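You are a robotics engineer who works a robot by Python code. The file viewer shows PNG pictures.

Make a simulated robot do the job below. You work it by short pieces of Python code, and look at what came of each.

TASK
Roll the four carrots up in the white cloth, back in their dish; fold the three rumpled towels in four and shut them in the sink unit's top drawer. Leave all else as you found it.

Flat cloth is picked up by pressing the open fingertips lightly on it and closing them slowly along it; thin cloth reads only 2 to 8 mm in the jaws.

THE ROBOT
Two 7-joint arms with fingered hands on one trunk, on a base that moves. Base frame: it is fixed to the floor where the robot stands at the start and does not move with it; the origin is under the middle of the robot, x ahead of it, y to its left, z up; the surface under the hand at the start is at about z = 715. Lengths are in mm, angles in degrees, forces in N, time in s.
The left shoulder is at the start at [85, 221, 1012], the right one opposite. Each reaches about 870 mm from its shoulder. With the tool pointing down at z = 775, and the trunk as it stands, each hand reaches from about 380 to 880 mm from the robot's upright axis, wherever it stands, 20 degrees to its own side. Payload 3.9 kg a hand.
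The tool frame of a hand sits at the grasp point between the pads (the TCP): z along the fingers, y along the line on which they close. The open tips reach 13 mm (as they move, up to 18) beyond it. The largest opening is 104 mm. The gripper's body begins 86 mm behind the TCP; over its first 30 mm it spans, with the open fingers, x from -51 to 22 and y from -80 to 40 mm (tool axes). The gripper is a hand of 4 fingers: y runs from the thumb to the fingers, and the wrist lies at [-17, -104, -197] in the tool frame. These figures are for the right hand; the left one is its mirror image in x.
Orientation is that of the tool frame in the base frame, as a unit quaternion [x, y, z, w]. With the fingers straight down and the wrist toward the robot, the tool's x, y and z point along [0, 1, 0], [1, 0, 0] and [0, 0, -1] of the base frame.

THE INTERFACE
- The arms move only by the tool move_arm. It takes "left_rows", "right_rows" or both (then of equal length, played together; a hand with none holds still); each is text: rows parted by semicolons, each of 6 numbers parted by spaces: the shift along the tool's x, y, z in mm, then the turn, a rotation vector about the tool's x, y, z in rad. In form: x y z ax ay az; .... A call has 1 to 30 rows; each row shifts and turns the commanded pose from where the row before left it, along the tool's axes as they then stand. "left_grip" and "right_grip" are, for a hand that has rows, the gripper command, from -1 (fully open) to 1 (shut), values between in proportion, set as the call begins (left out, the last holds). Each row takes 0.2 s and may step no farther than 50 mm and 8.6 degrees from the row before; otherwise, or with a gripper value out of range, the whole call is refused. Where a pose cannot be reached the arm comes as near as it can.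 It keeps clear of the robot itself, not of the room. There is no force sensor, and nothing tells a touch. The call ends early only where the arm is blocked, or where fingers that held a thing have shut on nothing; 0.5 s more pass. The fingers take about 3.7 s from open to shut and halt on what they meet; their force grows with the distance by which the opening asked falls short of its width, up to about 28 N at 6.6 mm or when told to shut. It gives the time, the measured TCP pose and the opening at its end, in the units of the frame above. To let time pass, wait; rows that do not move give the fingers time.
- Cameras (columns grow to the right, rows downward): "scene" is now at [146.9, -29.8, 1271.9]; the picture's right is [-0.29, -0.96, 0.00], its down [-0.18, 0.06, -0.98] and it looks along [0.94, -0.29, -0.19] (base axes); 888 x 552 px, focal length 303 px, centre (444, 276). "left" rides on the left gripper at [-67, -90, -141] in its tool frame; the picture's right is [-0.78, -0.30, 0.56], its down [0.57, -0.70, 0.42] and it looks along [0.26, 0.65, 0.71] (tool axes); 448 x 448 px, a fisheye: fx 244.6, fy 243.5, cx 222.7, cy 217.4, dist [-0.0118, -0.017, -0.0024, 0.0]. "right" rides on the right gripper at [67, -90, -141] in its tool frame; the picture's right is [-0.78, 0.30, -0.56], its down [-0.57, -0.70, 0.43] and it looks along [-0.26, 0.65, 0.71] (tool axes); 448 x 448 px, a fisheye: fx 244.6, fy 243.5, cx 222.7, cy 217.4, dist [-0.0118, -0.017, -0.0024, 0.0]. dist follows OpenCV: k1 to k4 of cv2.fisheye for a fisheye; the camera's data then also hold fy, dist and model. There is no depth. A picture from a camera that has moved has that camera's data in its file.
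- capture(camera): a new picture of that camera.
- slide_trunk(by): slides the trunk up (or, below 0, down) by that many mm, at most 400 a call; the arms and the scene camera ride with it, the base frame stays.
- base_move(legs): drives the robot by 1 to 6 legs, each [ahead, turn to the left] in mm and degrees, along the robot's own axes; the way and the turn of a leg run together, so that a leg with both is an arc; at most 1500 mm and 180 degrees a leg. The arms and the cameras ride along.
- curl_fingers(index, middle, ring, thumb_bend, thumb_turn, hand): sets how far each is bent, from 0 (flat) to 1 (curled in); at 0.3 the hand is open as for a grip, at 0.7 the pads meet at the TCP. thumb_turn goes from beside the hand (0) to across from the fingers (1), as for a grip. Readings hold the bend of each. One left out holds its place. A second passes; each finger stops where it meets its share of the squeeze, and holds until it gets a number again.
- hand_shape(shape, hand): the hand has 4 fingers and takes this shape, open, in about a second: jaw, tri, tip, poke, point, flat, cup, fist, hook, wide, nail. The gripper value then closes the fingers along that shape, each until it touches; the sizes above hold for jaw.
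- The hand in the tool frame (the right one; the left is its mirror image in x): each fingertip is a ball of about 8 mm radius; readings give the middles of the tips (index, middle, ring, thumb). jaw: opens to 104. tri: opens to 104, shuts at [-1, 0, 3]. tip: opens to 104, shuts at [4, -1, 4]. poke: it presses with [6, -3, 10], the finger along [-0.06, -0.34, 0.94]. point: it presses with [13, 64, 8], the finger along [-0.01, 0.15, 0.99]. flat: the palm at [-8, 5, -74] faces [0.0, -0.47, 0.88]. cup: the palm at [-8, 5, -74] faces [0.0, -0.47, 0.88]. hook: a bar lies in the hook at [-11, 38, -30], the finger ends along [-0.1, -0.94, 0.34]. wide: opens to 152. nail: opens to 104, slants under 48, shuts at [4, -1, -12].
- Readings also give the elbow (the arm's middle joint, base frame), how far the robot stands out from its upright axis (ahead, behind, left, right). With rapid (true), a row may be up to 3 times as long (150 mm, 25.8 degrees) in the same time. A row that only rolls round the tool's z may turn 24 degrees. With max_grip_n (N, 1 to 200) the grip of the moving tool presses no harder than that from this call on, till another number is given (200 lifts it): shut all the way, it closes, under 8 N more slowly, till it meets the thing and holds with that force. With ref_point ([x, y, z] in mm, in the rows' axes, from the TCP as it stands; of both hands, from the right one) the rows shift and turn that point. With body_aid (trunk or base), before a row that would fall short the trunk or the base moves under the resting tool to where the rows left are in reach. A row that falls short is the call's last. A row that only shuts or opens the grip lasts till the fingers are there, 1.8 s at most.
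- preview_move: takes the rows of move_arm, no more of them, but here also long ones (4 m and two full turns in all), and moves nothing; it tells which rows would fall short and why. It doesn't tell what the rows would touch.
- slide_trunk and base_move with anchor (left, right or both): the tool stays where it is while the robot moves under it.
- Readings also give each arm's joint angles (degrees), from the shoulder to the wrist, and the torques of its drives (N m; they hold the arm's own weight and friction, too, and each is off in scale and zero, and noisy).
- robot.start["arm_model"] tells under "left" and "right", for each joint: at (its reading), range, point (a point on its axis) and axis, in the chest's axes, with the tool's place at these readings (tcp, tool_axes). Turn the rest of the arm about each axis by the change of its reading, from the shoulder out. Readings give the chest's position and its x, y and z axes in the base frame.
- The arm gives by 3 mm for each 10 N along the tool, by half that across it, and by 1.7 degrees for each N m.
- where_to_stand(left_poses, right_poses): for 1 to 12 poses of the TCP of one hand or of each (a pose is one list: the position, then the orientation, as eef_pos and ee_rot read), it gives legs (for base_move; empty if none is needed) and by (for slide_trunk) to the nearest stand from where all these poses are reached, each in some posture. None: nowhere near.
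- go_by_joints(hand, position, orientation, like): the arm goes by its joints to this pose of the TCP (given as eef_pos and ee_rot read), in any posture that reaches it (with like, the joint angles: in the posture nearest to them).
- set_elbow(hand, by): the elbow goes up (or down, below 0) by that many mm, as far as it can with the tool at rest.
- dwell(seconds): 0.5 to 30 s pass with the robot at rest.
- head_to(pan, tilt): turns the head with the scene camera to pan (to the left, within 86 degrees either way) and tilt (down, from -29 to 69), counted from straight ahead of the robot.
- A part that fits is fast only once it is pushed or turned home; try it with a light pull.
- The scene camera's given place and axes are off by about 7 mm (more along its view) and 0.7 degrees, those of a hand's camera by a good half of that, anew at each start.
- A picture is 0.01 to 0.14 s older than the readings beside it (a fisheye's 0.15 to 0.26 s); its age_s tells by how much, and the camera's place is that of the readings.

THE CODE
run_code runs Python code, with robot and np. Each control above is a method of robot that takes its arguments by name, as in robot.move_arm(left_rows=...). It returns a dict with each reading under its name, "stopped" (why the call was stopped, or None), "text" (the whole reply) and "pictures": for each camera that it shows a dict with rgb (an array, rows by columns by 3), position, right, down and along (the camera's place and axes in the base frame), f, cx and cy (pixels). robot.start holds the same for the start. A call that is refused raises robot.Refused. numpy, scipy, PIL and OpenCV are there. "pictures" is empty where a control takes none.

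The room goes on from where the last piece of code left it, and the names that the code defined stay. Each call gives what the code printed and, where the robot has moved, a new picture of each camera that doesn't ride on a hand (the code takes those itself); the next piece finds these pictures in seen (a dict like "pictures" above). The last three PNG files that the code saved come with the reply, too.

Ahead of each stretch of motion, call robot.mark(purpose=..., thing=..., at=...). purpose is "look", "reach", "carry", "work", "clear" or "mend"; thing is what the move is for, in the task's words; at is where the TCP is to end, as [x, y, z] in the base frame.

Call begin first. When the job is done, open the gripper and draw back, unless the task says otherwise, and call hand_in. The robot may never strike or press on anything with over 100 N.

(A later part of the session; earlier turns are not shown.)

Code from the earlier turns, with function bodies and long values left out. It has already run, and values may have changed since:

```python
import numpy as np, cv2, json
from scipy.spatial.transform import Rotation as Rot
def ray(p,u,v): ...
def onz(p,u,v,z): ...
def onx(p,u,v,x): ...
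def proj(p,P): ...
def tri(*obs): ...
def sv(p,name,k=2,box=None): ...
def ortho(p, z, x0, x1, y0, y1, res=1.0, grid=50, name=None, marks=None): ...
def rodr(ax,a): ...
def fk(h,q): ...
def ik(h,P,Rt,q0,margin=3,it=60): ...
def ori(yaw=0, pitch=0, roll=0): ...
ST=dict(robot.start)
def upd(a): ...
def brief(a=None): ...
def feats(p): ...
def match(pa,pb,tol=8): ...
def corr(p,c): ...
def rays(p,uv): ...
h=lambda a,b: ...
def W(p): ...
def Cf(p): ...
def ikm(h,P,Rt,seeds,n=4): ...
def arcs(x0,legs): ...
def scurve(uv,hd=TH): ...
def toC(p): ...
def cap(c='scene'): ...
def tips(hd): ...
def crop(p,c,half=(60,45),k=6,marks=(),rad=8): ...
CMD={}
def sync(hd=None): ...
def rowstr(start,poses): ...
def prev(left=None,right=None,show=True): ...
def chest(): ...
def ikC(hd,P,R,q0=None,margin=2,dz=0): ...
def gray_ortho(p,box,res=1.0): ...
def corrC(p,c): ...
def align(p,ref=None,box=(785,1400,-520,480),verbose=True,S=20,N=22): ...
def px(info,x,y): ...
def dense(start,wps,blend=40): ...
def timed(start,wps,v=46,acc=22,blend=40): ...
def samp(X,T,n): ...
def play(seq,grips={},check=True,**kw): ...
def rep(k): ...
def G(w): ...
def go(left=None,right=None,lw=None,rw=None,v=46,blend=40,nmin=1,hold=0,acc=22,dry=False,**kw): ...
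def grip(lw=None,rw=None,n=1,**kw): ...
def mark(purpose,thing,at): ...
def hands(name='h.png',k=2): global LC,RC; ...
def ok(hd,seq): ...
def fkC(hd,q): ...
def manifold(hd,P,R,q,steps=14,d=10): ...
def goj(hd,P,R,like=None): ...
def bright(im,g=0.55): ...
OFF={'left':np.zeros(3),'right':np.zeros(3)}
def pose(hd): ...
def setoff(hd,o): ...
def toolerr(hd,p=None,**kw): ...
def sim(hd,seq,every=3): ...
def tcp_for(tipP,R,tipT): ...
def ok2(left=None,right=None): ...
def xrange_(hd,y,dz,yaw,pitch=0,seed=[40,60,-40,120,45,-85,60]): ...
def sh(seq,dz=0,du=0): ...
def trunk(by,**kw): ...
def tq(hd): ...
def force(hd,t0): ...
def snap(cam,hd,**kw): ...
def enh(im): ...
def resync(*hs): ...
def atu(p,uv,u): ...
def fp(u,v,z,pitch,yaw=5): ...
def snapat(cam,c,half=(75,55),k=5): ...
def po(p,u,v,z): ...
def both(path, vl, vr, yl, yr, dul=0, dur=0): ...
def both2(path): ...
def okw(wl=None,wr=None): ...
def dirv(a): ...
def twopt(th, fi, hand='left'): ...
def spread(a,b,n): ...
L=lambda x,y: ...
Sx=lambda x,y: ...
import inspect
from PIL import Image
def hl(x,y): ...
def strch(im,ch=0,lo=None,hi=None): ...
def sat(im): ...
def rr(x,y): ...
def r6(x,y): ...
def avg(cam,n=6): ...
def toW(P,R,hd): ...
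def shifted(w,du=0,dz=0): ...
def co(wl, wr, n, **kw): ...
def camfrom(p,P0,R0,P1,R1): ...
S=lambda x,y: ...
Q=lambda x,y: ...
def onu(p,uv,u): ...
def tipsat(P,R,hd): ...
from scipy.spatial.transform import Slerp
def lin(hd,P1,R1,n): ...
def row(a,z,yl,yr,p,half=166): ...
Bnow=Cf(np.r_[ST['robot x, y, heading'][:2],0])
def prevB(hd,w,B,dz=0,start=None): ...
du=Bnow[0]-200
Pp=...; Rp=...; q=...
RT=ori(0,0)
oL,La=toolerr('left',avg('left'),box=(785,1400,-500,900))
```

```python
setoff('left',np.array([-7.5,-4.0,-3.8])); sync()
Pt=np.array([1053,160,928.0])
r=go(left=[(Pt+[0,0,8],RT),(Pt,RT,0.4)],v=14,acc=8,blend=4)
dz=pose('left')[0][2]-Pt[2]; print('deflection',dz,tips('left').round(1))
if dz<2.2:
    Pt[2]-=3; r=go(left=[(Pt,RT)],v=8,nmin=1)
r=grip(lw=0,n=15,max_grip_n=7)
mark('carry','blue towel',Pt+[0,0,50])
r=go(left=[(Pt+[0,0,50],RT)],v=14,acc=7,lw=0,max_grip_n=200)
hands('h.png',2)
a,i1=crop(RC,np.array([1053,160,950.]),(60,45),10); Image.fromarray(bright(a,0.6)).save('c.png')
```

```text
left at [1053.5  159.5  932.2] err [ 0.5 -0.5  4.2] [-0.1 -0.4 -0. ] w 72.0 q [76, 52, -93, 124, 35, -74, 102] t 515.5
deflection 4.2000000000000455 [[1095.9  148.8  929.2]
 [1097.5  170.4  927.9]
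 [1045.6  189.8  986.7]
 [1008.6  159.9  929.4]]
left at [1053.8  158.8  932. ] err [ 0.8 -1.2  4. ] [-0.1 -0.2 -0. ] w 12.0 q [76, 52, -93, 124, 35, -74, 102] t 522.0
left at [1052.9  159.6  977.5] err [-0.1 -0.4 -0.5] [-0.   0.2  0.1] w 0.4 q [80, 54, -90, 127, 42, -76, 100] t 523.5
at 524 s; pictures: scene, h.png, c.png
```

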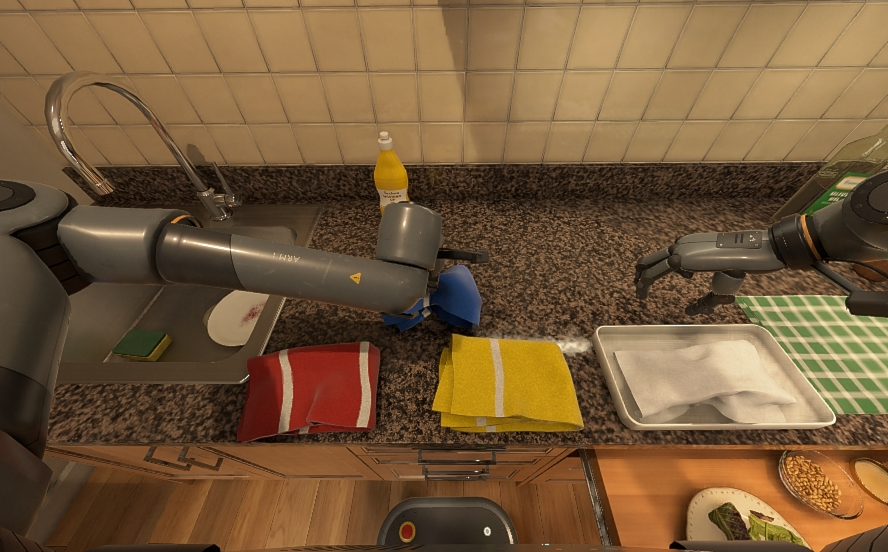

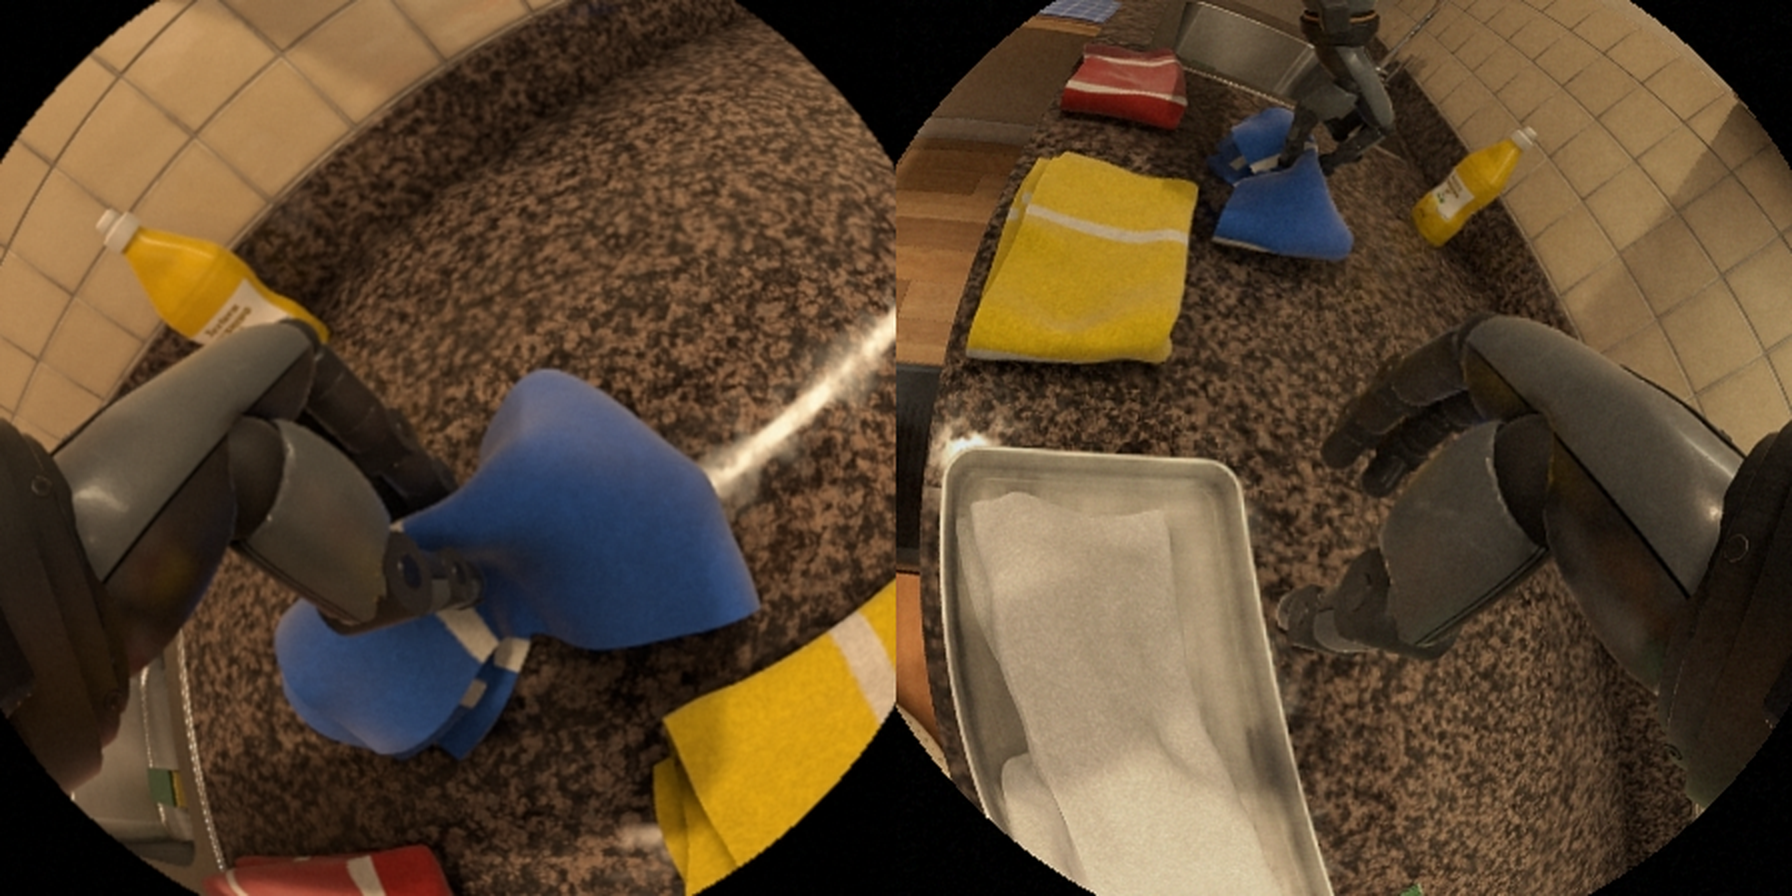

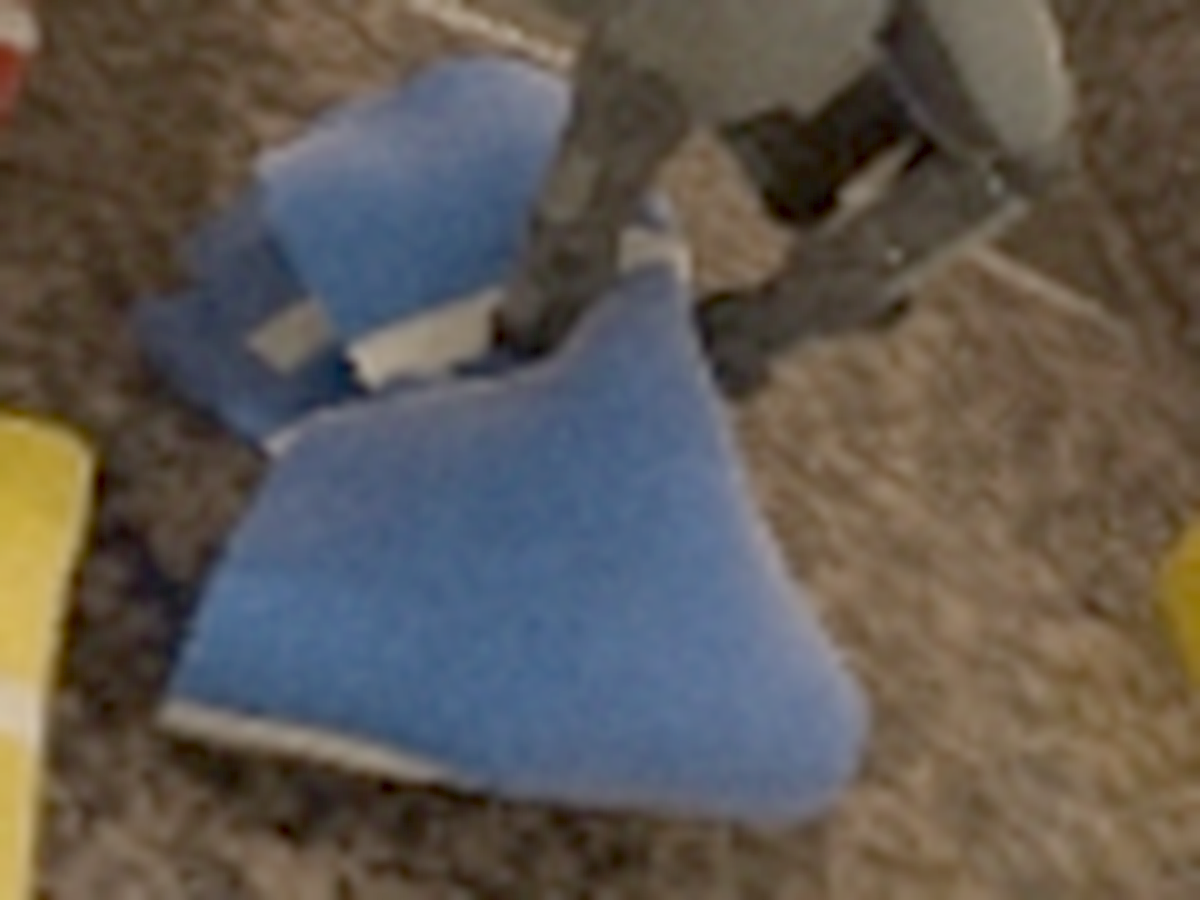

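```python
mark('carry','blue towel',[1050,215,1060])
r=go(left=[([1053,165,1030],RT,0.7),([1050,215,1060],RT,0.7)],v=24,acc=8,blend=30)
hands('h.png',2)
s=cap('scene')
a,i1=crop(RC,np.array([1050,215,1020.]),(60,45),8); b,i2=crop(s,np.array([1050,215,1020.]),(60,45),8); Image.fromarray(bright(np.hstack([a,b]),0.6)).save('c.png')
```

```text
left at [1050.4  214.5 1059.7] err [ 0.4 -0.5 -0.3] [0.2 0.2 0.2] w 0.1 q [85, 69, -82, 135, 55, -76, 91] t 526.0
at 527 s; pictures: scene, h.png, c.png
```

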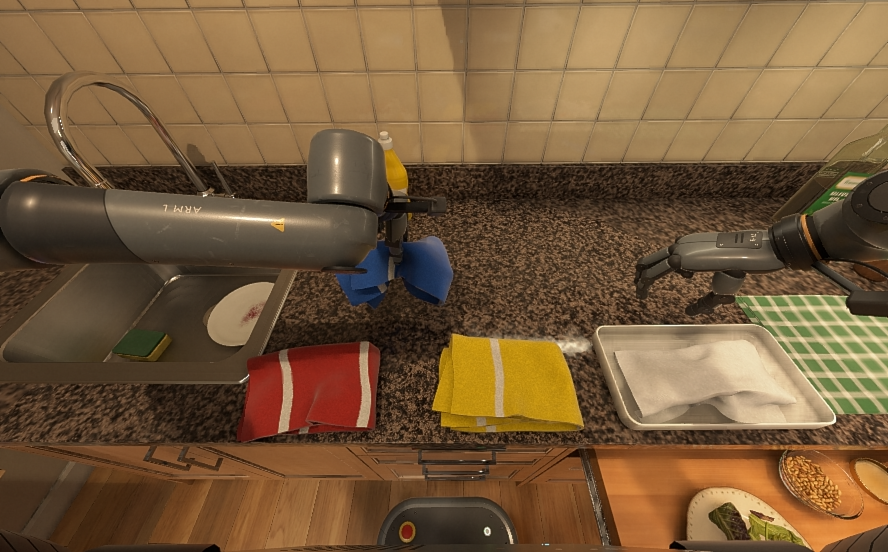

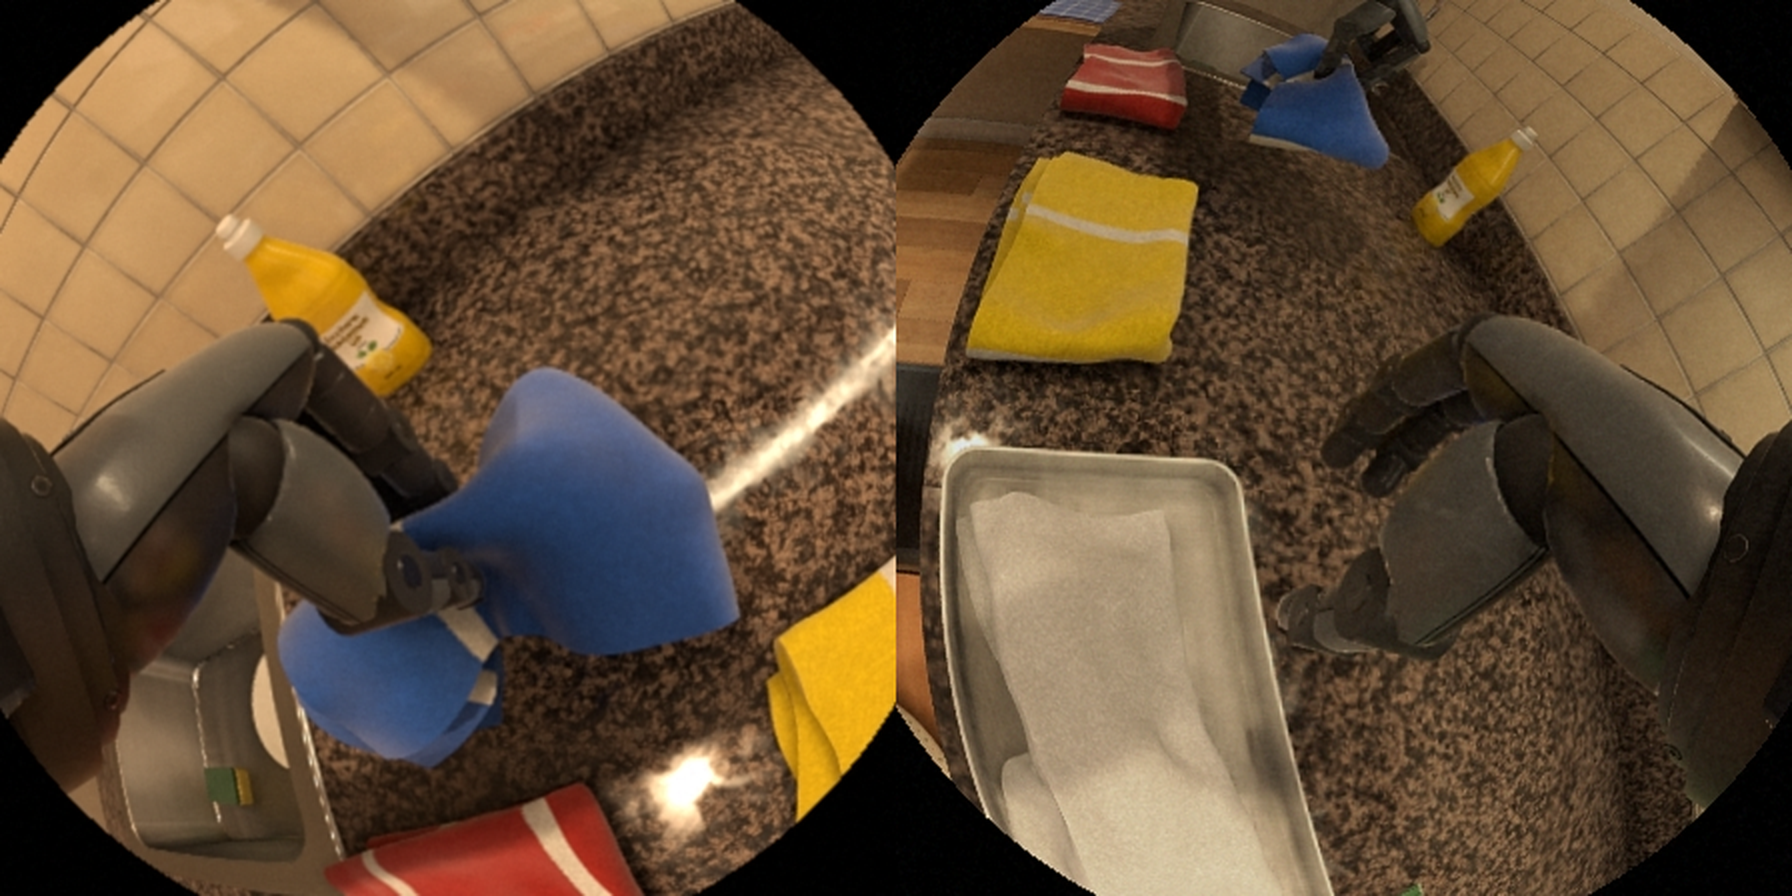

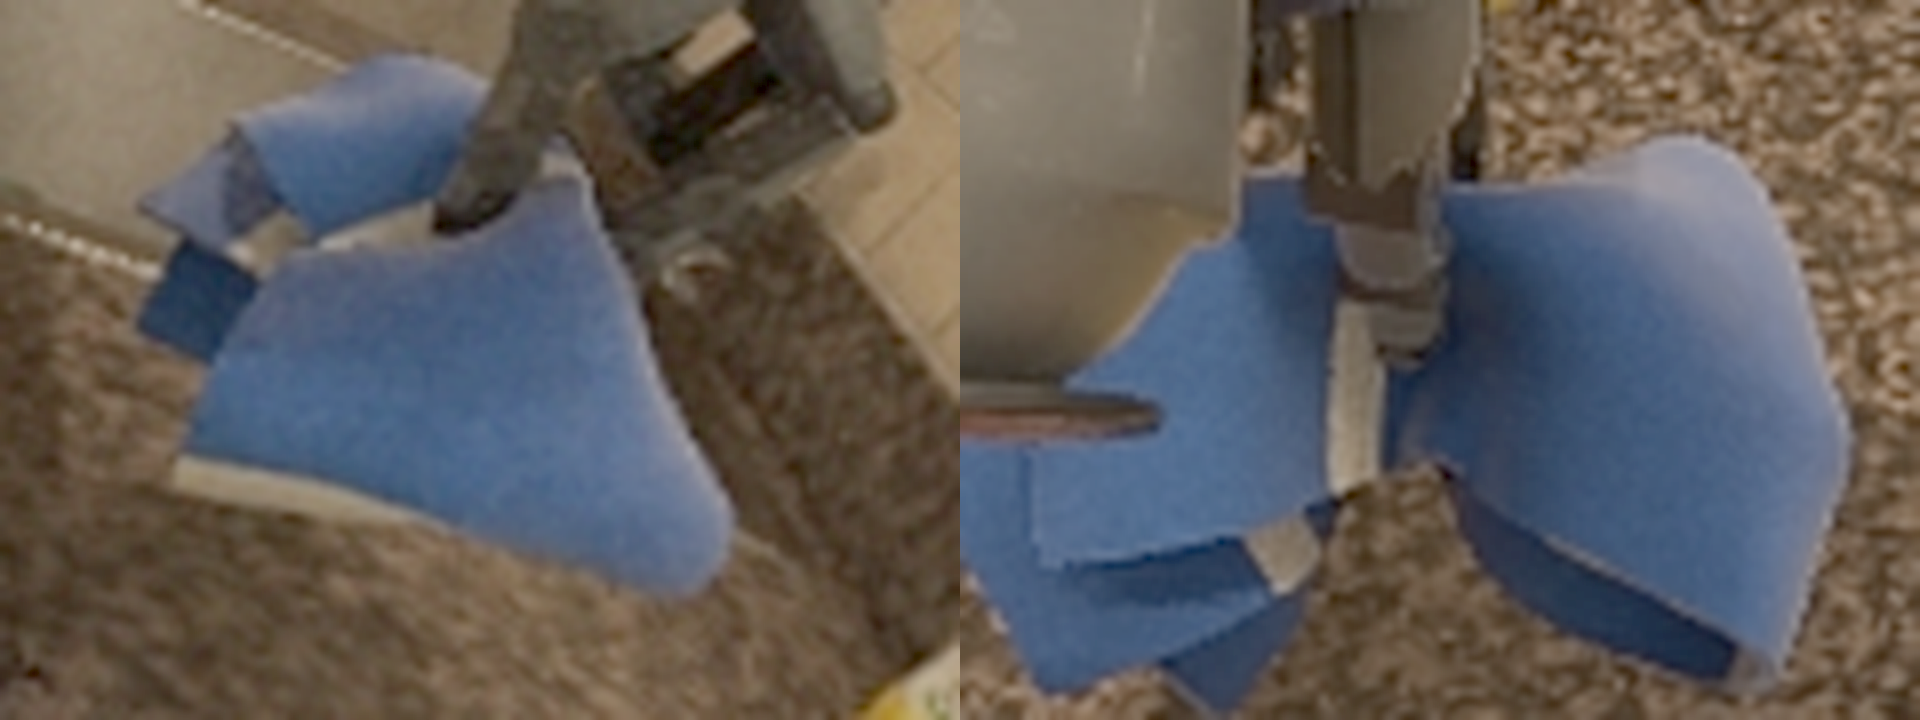

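```python
tail=[([730,100,840],ori(0,50)),([795,110,800],ori(0,55))]+[([u,110,800],ori(0,55)) for u in (700,620,560,520,490,460)]
for nm,head in [('anchor',[([960,-200,1040],ori(55,0)),([790,-60,1000],ori(20,15)),([715,40,915],ori(5,38))]),('ride',[([750,-110,1000],ori(35,10)),([730,30,915],ori(5,38))]),('ride2',[([720,-40,930],ori(30,20))])]:
    print(nm,prevB('right',head+tail,200))
    q=np.array(ST['right_joint angles']); Pp,Rp=CMD['right']
    for P,R in head+tail:
        P=np.array(P,float)+[du,0,0]; sl=Slerp([0,1],Rot.from_matrix([Rp,R]))
        for t in np.linspace(0,1,9)[1:]: q,e=ikC('right',Pp+(P-Pp)*t-OFF['right'],sl(t).as_matrix(),q)
        Pp,Rp=P,R; J=fkC('right',q)[2]-[du,0,0]; print('  ',(P-[du,0,0]).round(),q.round().astype(int),round(e,1),'elb',J[3].round(),'j6',J[5].round())
```

```text
anchor ['right hand would fall short: row 1 (row 1: the arm is stretched; short by 8.0 mm and 0.0 degrees; another posture of the arm reaches the last pose; with body_aid the robot looks for a place from which']
   [ 960. -200. 1040.] [ 79  40 -40  21  93 -79 -63] 4.7 elb [ 568. -178. 1241.] j6 [ 900. -295. 1237.]
   [ 790.  -60. 1000.] [  85   26 -109    4  162  -82  -41] 189.6 elb [ 583. -103. 1216.] j6 [ 911. -212. 1172.]
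   [715.  40. 915.] [  29   -2   23    4  162  -93 -170] 237.1 elb [442. -70. 984.] j6 [588.  18. 679.]
   [730. 100. 840.] [  27   -7   24    4  162  -89 -170] 157.0 elb [430. -46. 979.] j6 [560.  72. 677.]
   [795. 110. 800.] [  32   -5   23    4  162  -76 -170] 104.7 elb [453. -51. 993.] j6 [609.  59. 701.]
   [700. 110. 800.] [  22   -8   22    4  162  -92 -170] 130.9 elb [408. -44. 968.] j6 [514.  76. 658.]
   [620. 110. 800.] [  14  -11   22    4  162 -103 -170] 145.8 elb [366. -37. 952.] j6 [428.  92. 634.]
   [560. 110. 800.] [   7  -12   21    4  162 -111 -170] 152.6 elb [333. -32. 945.] j6 [359. 105. 625.]
   [520. 110. 800.] [   2  -13   20    4  162 -113 -170] 155.2 elb [311. -29. 942.] j6 [316. 111. 622.]
   [490. 110. 800.] [  -1  -13   18    4  162 -113 -170] 157.6 elb [296. -28. 941.] j6 [285. 114. 622.]
   [460. 110. 800.] [  -4  -14   17    4  162 -113 -170] 160.2 elb [281. -26. 940.] j6 [252. 116. 623.]
ride OK
   [ 750. -110. 1000.] [ 71 102 -90 130  70 -19  24] 0.2 elb [ 350. -359. 1304.] j6 [ 641. -205. 1176.]
   [730.  30. 915.] [ 25  61 -73 121 -41 -63 105] 0.0 elb [ 390. -315. 1085.] j6 [ 522.   -7. 1006.]
   [730. 100. 840.] [ 24  37 -80  94 -62 -74 116] 0.0 elb [ 404. -226. 1003.] j6 [505.  81. 887.]
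   [795. 110. 800.] [ 30  27 -81  71 -66 -70 129] 0.4 elb [ 434. -177.  996.] j6 [567.  91. 828.]
   [700. 110. 800.] [ 22  31 -85  84 -71 -79 124] 0.2 elb [ 393. -203.  985.] j6 [472.  91. 828.]
   [620. 110. 800.] [ 16  33 -89  91 -76 -86 122] 0.1 elb [ 359. -215.  978.] j6 [392.  91. 828.]
   [560. 110. 800.] [ 11  34 -93  93 -81 -92 121] 0.1 elb [ 333. -219.  973.] j6 [332.  91. 828.]
   [520. 110. 800.] [  8  34 -95  94 -84 -95 120] 0.0 elb [ 315. -220.  970.] j6 [292.  91. 828.]
   [490. 110. 800.] [  6  33 -98  94 -86 -98 120] 0.0 elb [ 302. -219.  968.] j6 [262.  91. 828.]
   [460. 110. 800.] [   3   33 -100   94  -89 -100  119] 0.0 elb [ 288. -217.  966.] j6 [232.  91. 828.]
ride2 OK
   [720. -40. 930.] [ 32  89 -69 126 -15 -19  93] 0.1 elb [ 356. -366. 1218.] j6 [ 578. -140. 1079.]
   [730. 100. 840.] [ 16  34 -71  94 -69 -67 113] 0.0 elb [ 369. -218.  983.] j6 [505.  81. 887.]
   [795. 110. 800.] [ 24  25 -72  71 -74 -65 127] 0.4 elb [ 409. -172.  980.] j6 [567.  91. 828.]
   [700. 110. 800.] [ 15  30 -75  84 -78 -73 123] 0.1 elb [ 361. -200.  971.] j6 [472.  91. 828.]
   [620. 110. 800.] [  8  32 -80  90 -84 -80 121] 0.1 elb [ 322. -214.  968.] j6 [392.  91. 828.]
   [560. 110. 800.] [  3  33 -84  93 -88 -85 120] 0.1 elb [ 294. -219.  967.] j6 [332.  91. 828.]
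   [520. 110. 800.] [  0  34 -86  94 -91 -88 120] 0.0 elb [ 276. -221.  968.] j6 [292.  91. 828.]
   [490. 110. 800.] [ -2  34 -88  94 -94 -91 120] 0.0 elb [ 262. -222.  968.] j6 [262.  91. 828.]
   [460. 110. 800.] [ -5  34 -91  94 -96 -93 120] 0.0 elb [ 249. -221.  968.] j6 [232.  91. 828.]
at 527 s; pictures: scene
```

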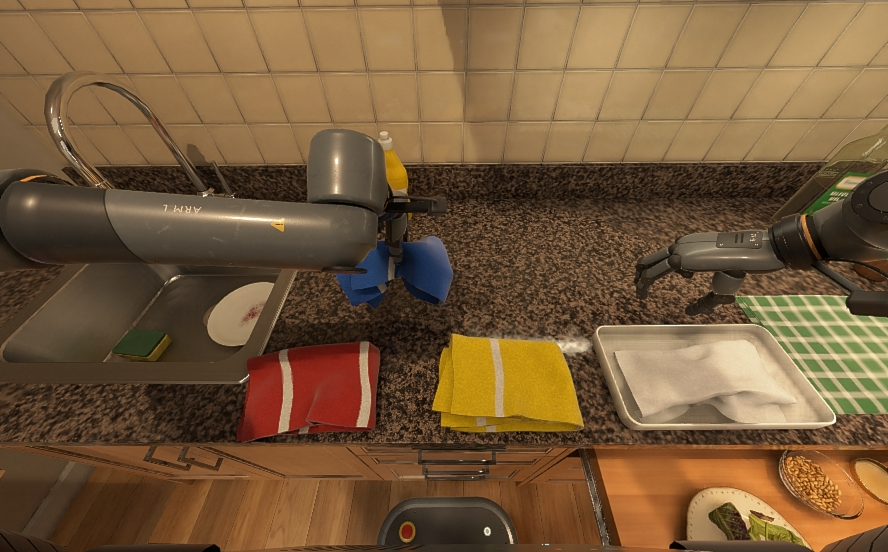

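```python
mark('reach','top drawer',[615,-200,1040])
r=upd(robot.base_move(legs=[[-340,0]])); sync(); Bnow=Cf(np.r_[ST['robot x, y, heading'][:2],0]); print(r['stopped'],Bnow,ST['robot x, y, heading'],pose('left')[0],pose('right')[0])
hands('h.png',2)
s=avg('scene'); s,c=align(s); SD0=s
im,iD=crop(s,np.array([800,116,760.]),(130,70),6); Image.fromarray(bright(im,0.7)).save('c.png')
```

```text
None [204.81797257 134.85176348   0.        ] [216.8, 114.6, -5.0] [ 709.88161452  211.14848162 1058.7       ] [ 619.00896713 -203.89218907 1038.5       ]
n 273 med 0.04 c [-0.02 -0.01 -0.   -1.4   0.22 -0.18]
at 530 s; pictures: scene, h.png, c.png
```

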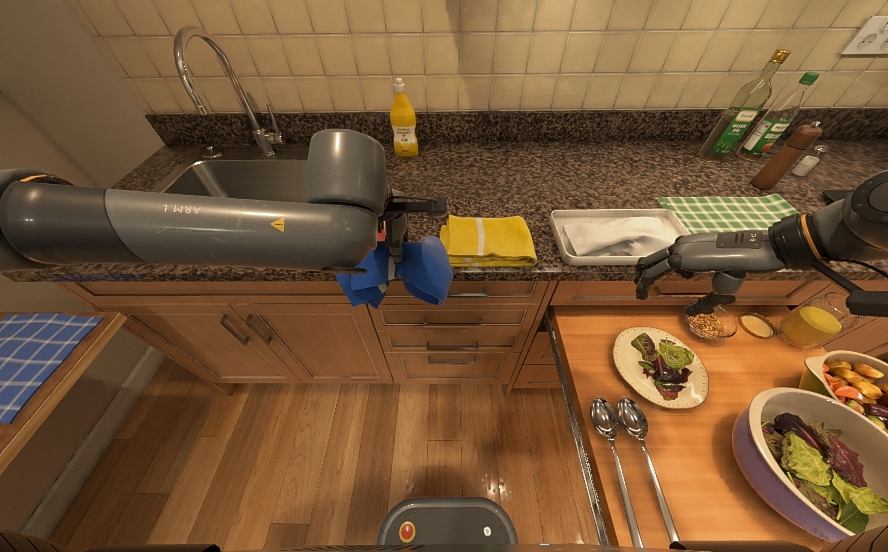

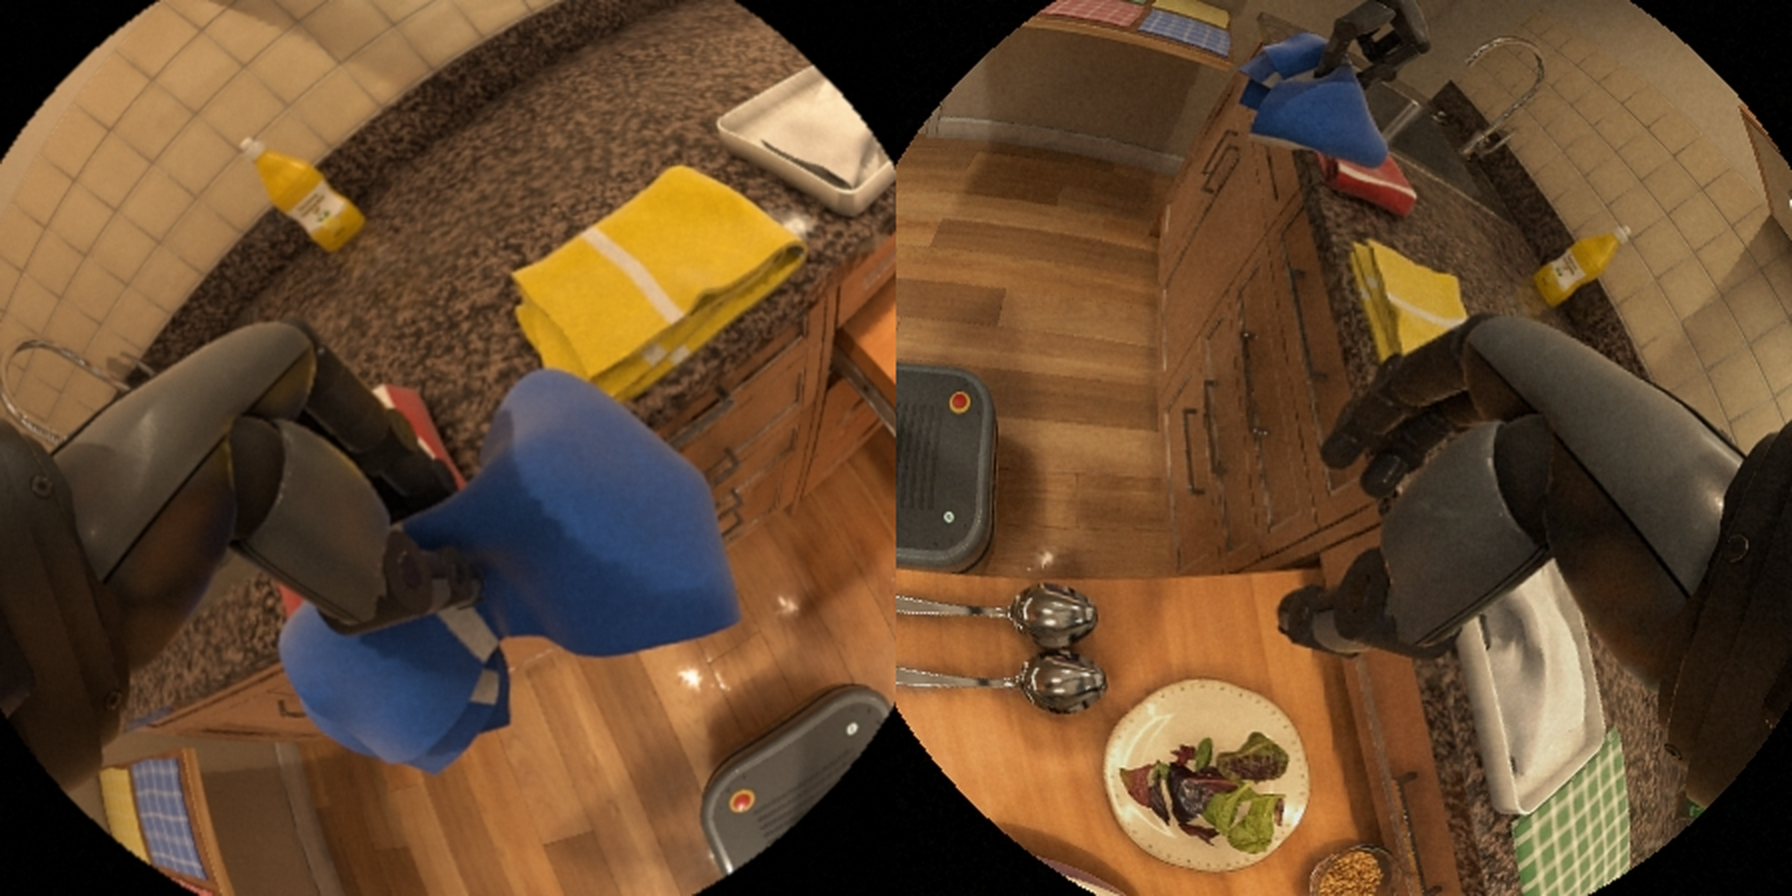

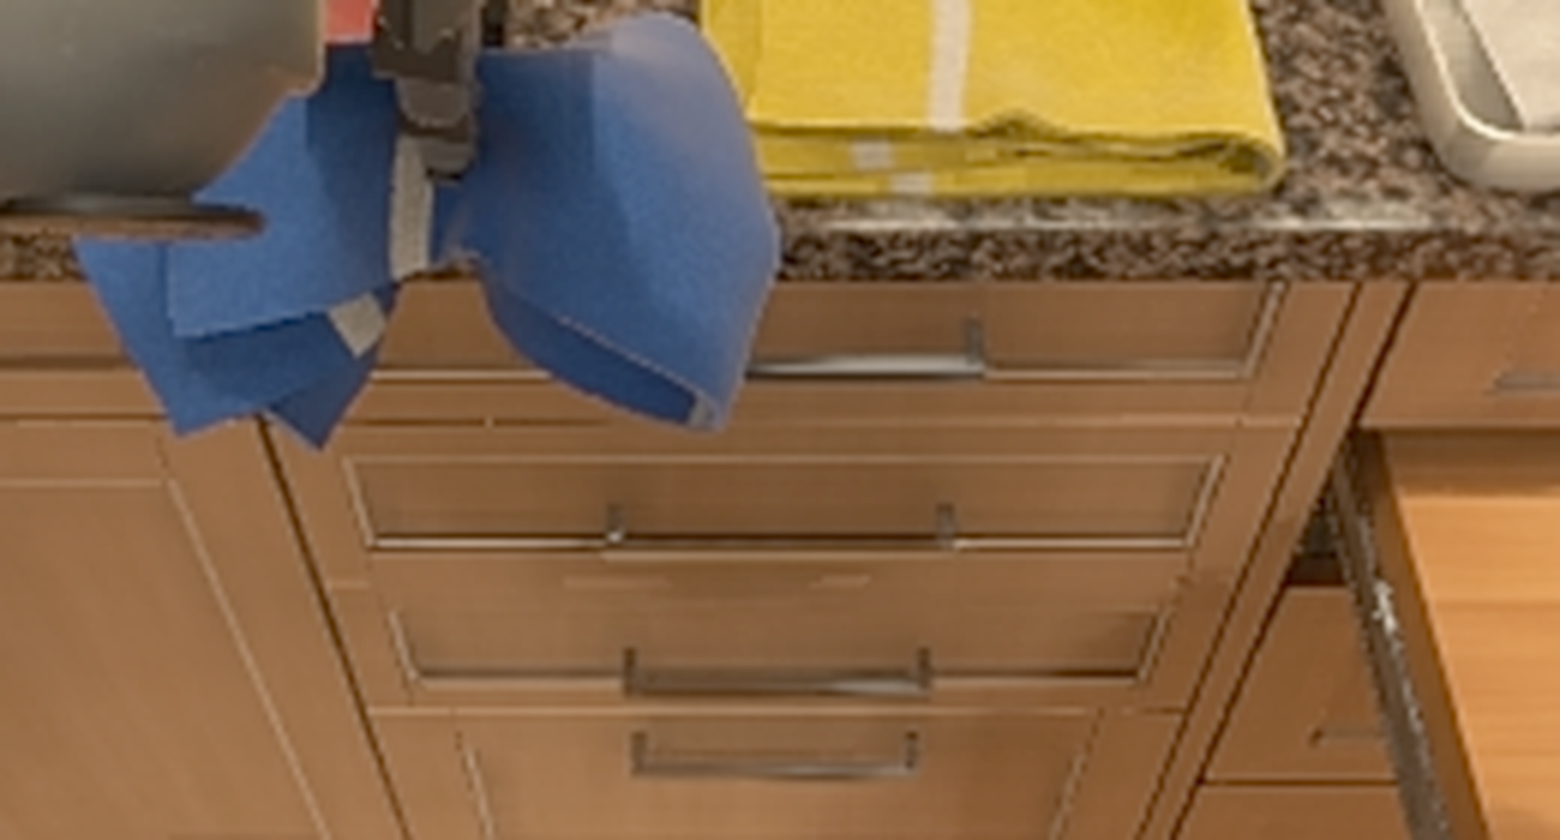

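```python
oR,Ra=toolerr('right',avg('right'))
b,iE=crop(Ra,np.array([800,100,780.]),(55,75),8); Image.fromarray(bright(b,0.55)).save('c.png')
for nm,q in [('bar R end',(986,366)),('post base',(972,320)),('counter low edge',(1000,280)),('counter top edge',(1000,222)),('front bottom R',(1292,425)),('front bottom L',(262,425)),('panel low R',(1247,377))]:
    print(nm,[onu(s,px(iD,*q),u).round() for u in (784,795,810,825)])
```

```text
n 12 med 0.21 c [  1.67  -0.67   0.4   -3.15 -24.48  -4.24]
right camera says TCP shift [ -1.8 -19.6  -1.8] OFF [ 7.   2.6 -0.3]
bar R end [array([784.,  35., 827.]), array([795.,  32., 812.]), array([810.,  29., 792.]), array([825.,  26., 772.])]
post base [array([784.,  43., 857.]), array([795.,  41., 843.]), array([810.,  38., 824.]), array([825.,  35., 805.])]
counter low edge [array([784.,  34., 881.]), array([795.,  32., 868.]), array([810.,  29., 850.]), array([825.,  26., 832.])]
counter top edge [array([784.,  38., 915.]), array([795.,  36., 903.]), array([810.,  33., 886.]), array([825.,  29., 869.])]
front bottom R [array([784., -99., 785.]), array([ 795., -105.,  769.]), array([ 810., -113.,  748.]), array([ 825., -120.,  727.])]
front bottom L [array([784., 339., 786.]), array([795., 344., 770.]), array([810., 351., 749.]), array([825., 358., 728.])]
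panel low R [array([784., -73., 819.]), array([795., -78., 804.]), array([810., -85., 784.]), array([825., -92., 764.])]
at 530 s; pictures: c.png
```

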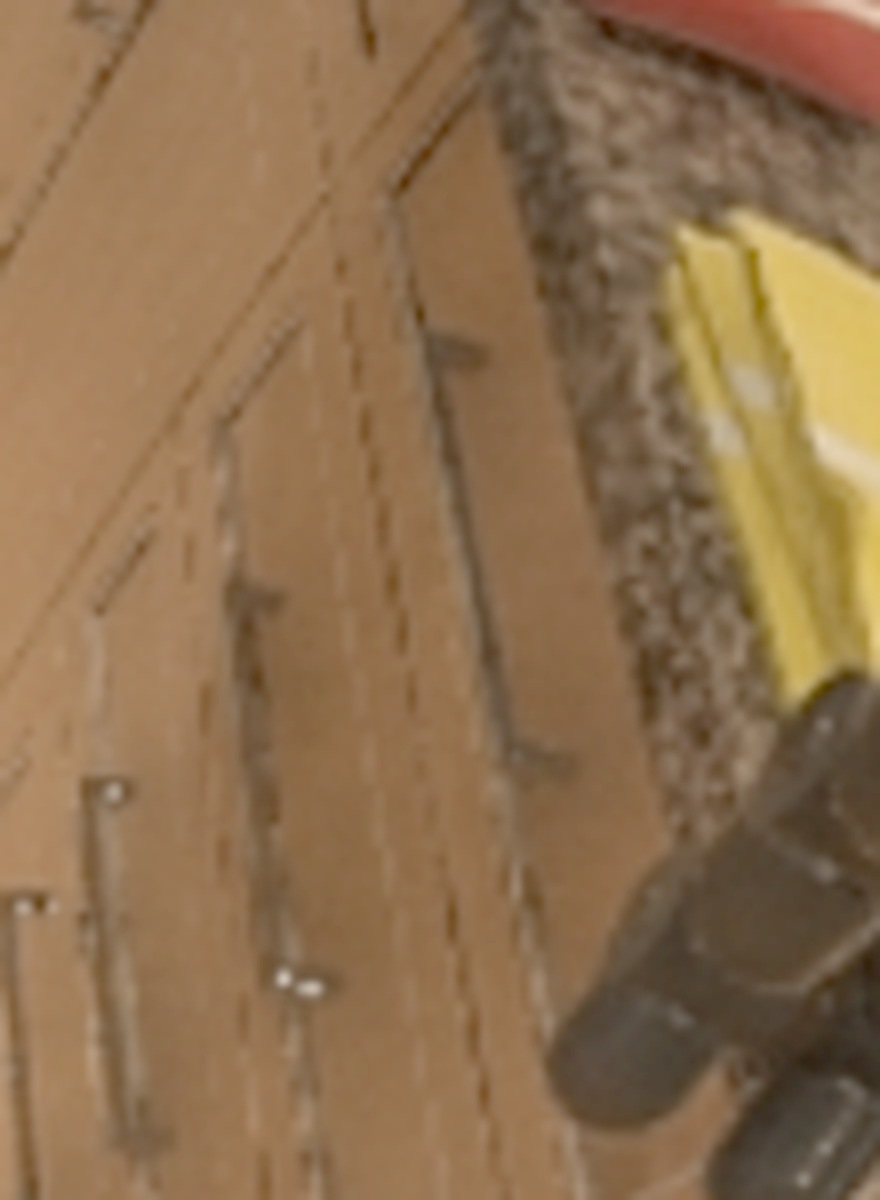

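```python
RH=ori(0,80)
head=[([715,-50,935],ori(30,22)),([715,70,835],ori(5,62)),([745,110,808],RH)]
tail=[([806,110,802],RH)]+[([u,110,802],RH) for u in (700,620,560,520,490,460)]
print(okw(None,head+tail))
q=np.array(ST['right_joint angles']); Pp,Rp=CMD['right']
for P,R in head+tail:
    P=np.array(P,float); sl=Slerp([0,1],Rot.from_matrix([Rp,R]))
    for t in np.linspace(0,1,9)[1:]: q,e=ikC('right',Pp+(P-Pp)*t-OFF['right'],sl(t).as_matrix(),q)
    Pp,Rp=P,R; J=fkC('right',q)[2]; print('  ',P.round(),q.round().astype(int),round(e,1),'elb',J[3].round(),'j6',J[5].round())
```

```text
['right hand would fall short: row 2, 3, 4, 5, 6, 7, 8, 9, 10 (row 2: joint 1, 2 at its end (1 is at the shoulder); short by 134.0 mm and 40.0 degrees; another posture of t']
   [715. -50. 935.] [ 29  92 -67 126 -28 -16 105] 0.0 elb [ 349. -372. 1227.] j6 [ 569. -152. 1079.]
   [715.  70. 835.] [ 11  38 -67  88 -90 -66 130] 0.1 elb [ 346. -241.  986.] j6 [488.  31. 836.]
   [745. 110. 808.] [  19   16  -69   52 -104  -85  144] 0.1 elb [ 387. -133.  958.] j6 [526.  91. 740.]
   [806. 110. 802.] [  26    9  -67   35 -103  -82  152] 0.4 elb [421. -95. 970.] j6 [587.  91. 734.]
   [700. 110. 802.] [  14   18  -71   57 -105  -88  142] 0.2 elb [ 363. -145.  952.] j6 [481.  91. 734.]
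   [620. 110. 802.] [   7   21  -75   65 -108  -93  137] 0.1 elb [ 323. -165.  948.] j6 [401.  91. 734.]
   [560. 110. 802.] [   2   23  -78   69 -111  -97  134] 0.0 elb [ 294. -173.  947.] j6 [341.  91. 734.]
   [520. 110. 802.] [  -1   23  -80   70 -114 -101  133] 0.0 elb [ 276. -176.  947.] j6 [301.  91. 734.]
   [490. 110. 802.] [  -4   23  -82   70 -115 -103  132] 0.0 elb [ 262. -177.  948.] j6 [271.  91. 734.]
   [460. 110. 802.] [  -6   23  -83   70 -117 -105  131] 0.0 elb [ 248. -176.  949.] j6 [241.  91. 734.]
at 530 s; pictures: scene
```

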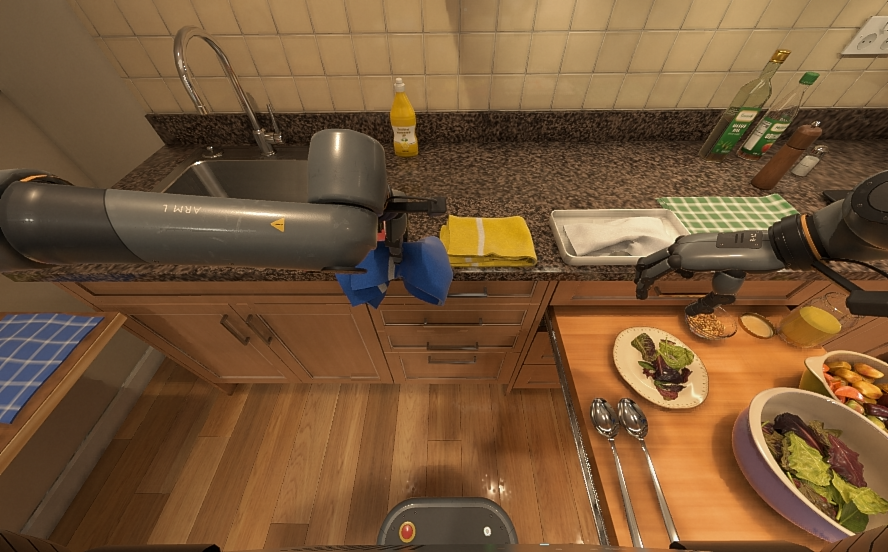

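```python
RH=ori(6,78)
tail=[([745,104,810],RH),([806,110,802],RH)]+[([u,110,802],RH) for u in (700,620,560,520,490,460)]
cands={'a':[([750,-110,1000],ori(35,10)),([730,30,915],ori(5,38))],
'b':[([735,-110,990],ori(30,8)),([725,20,900],ori(5,36)),([725,85,835],ori(4,62))],
'c':[([720,-90,980],ori(20,5)),([715,30,880],ori(0,35)),([720,90,830],ori(4,62))]}
for k,h_ in cands.items():
    print(k,okw(None,h_+tail))
    X,T=timed(CMD['right'],h_+tail[:1],v=46,blend=40,acc=22); sq=samp(X,T,int(np.ceil(T[-1])))
    print('  ',len(sq),robot.preview_move(right_rows=rowstr(CMD['right'],sq+[(np.array(p,float),R) for p,R in tail[1:]]))['text'][:260])
```

```text
a OK
   16 every row is in reach
right fingertips at the last pose, as now bent (base frame): [[470.0, 74.0, 834.0], [470.0, 53.0, 834.0], [405.0, 33.0, 807.0], [455.0, 64.0, 769.0]]
b OK
   16 every row is in reach
right fingertips at the last pose, as now bent (base frame): [[470.0, 74.0, 834.0], [470.0, 53.0, 834.0], [405.0, 33.0, 807.0], [455.0, 64.0, 769.0]]
c OK
   17 every row is in reach
right fingertips at the last pose, as now bent (base frame): [[470.0, 74.0, 834.0], [470.0, 53.0, 834.0], [405.0, 33.0, 807.0], [455.0, 64.0, 769.0]]
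at 530 s; pictures: scene
```

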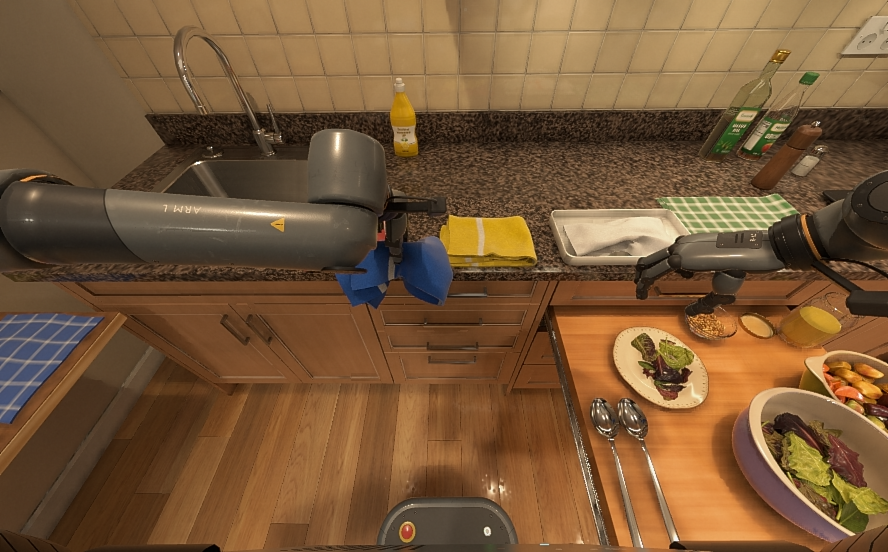

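```python
mark('reach','top drawer',[750,104,809])
r=go(right=cands['b']+[([750,104,809],RH,0.6)],rw=36,blend=40,max_grip_n=200) if False else go(right=cands['b']+[([750,104,809],RH,0.6)],rw=36,blend=40)
hands('h.png',2); RH1=avg('right'); s=avg('scene'); s,c=align(s)
im,iD=crop(s,np.array([780,100,800.]),(70,45),10,marks=tips('right')[[0,1,3]]); Image.fromarray(bright(im,0.7)).save('c.png'); print(tips('right').round(1))
```

```text
right at [747.8 105.  810.1] err [-2.2  1.   1.1] [-0.3 -0.4  0.1] w 36.3 q [25, 23, -81, 57, -94, -85, 147] t 534.0
n 274 med 0.04 c [-0.02  0.01 -0.   -1.12  0.24 -0.01]
[[755.6 115.1 833.7]
 [758.1  94.7 834.9]
 [696.9  69.2 814.6]
 [745.6 104.9 784. ]]
at 534 s; pictures: scene, h.png, c.png
```

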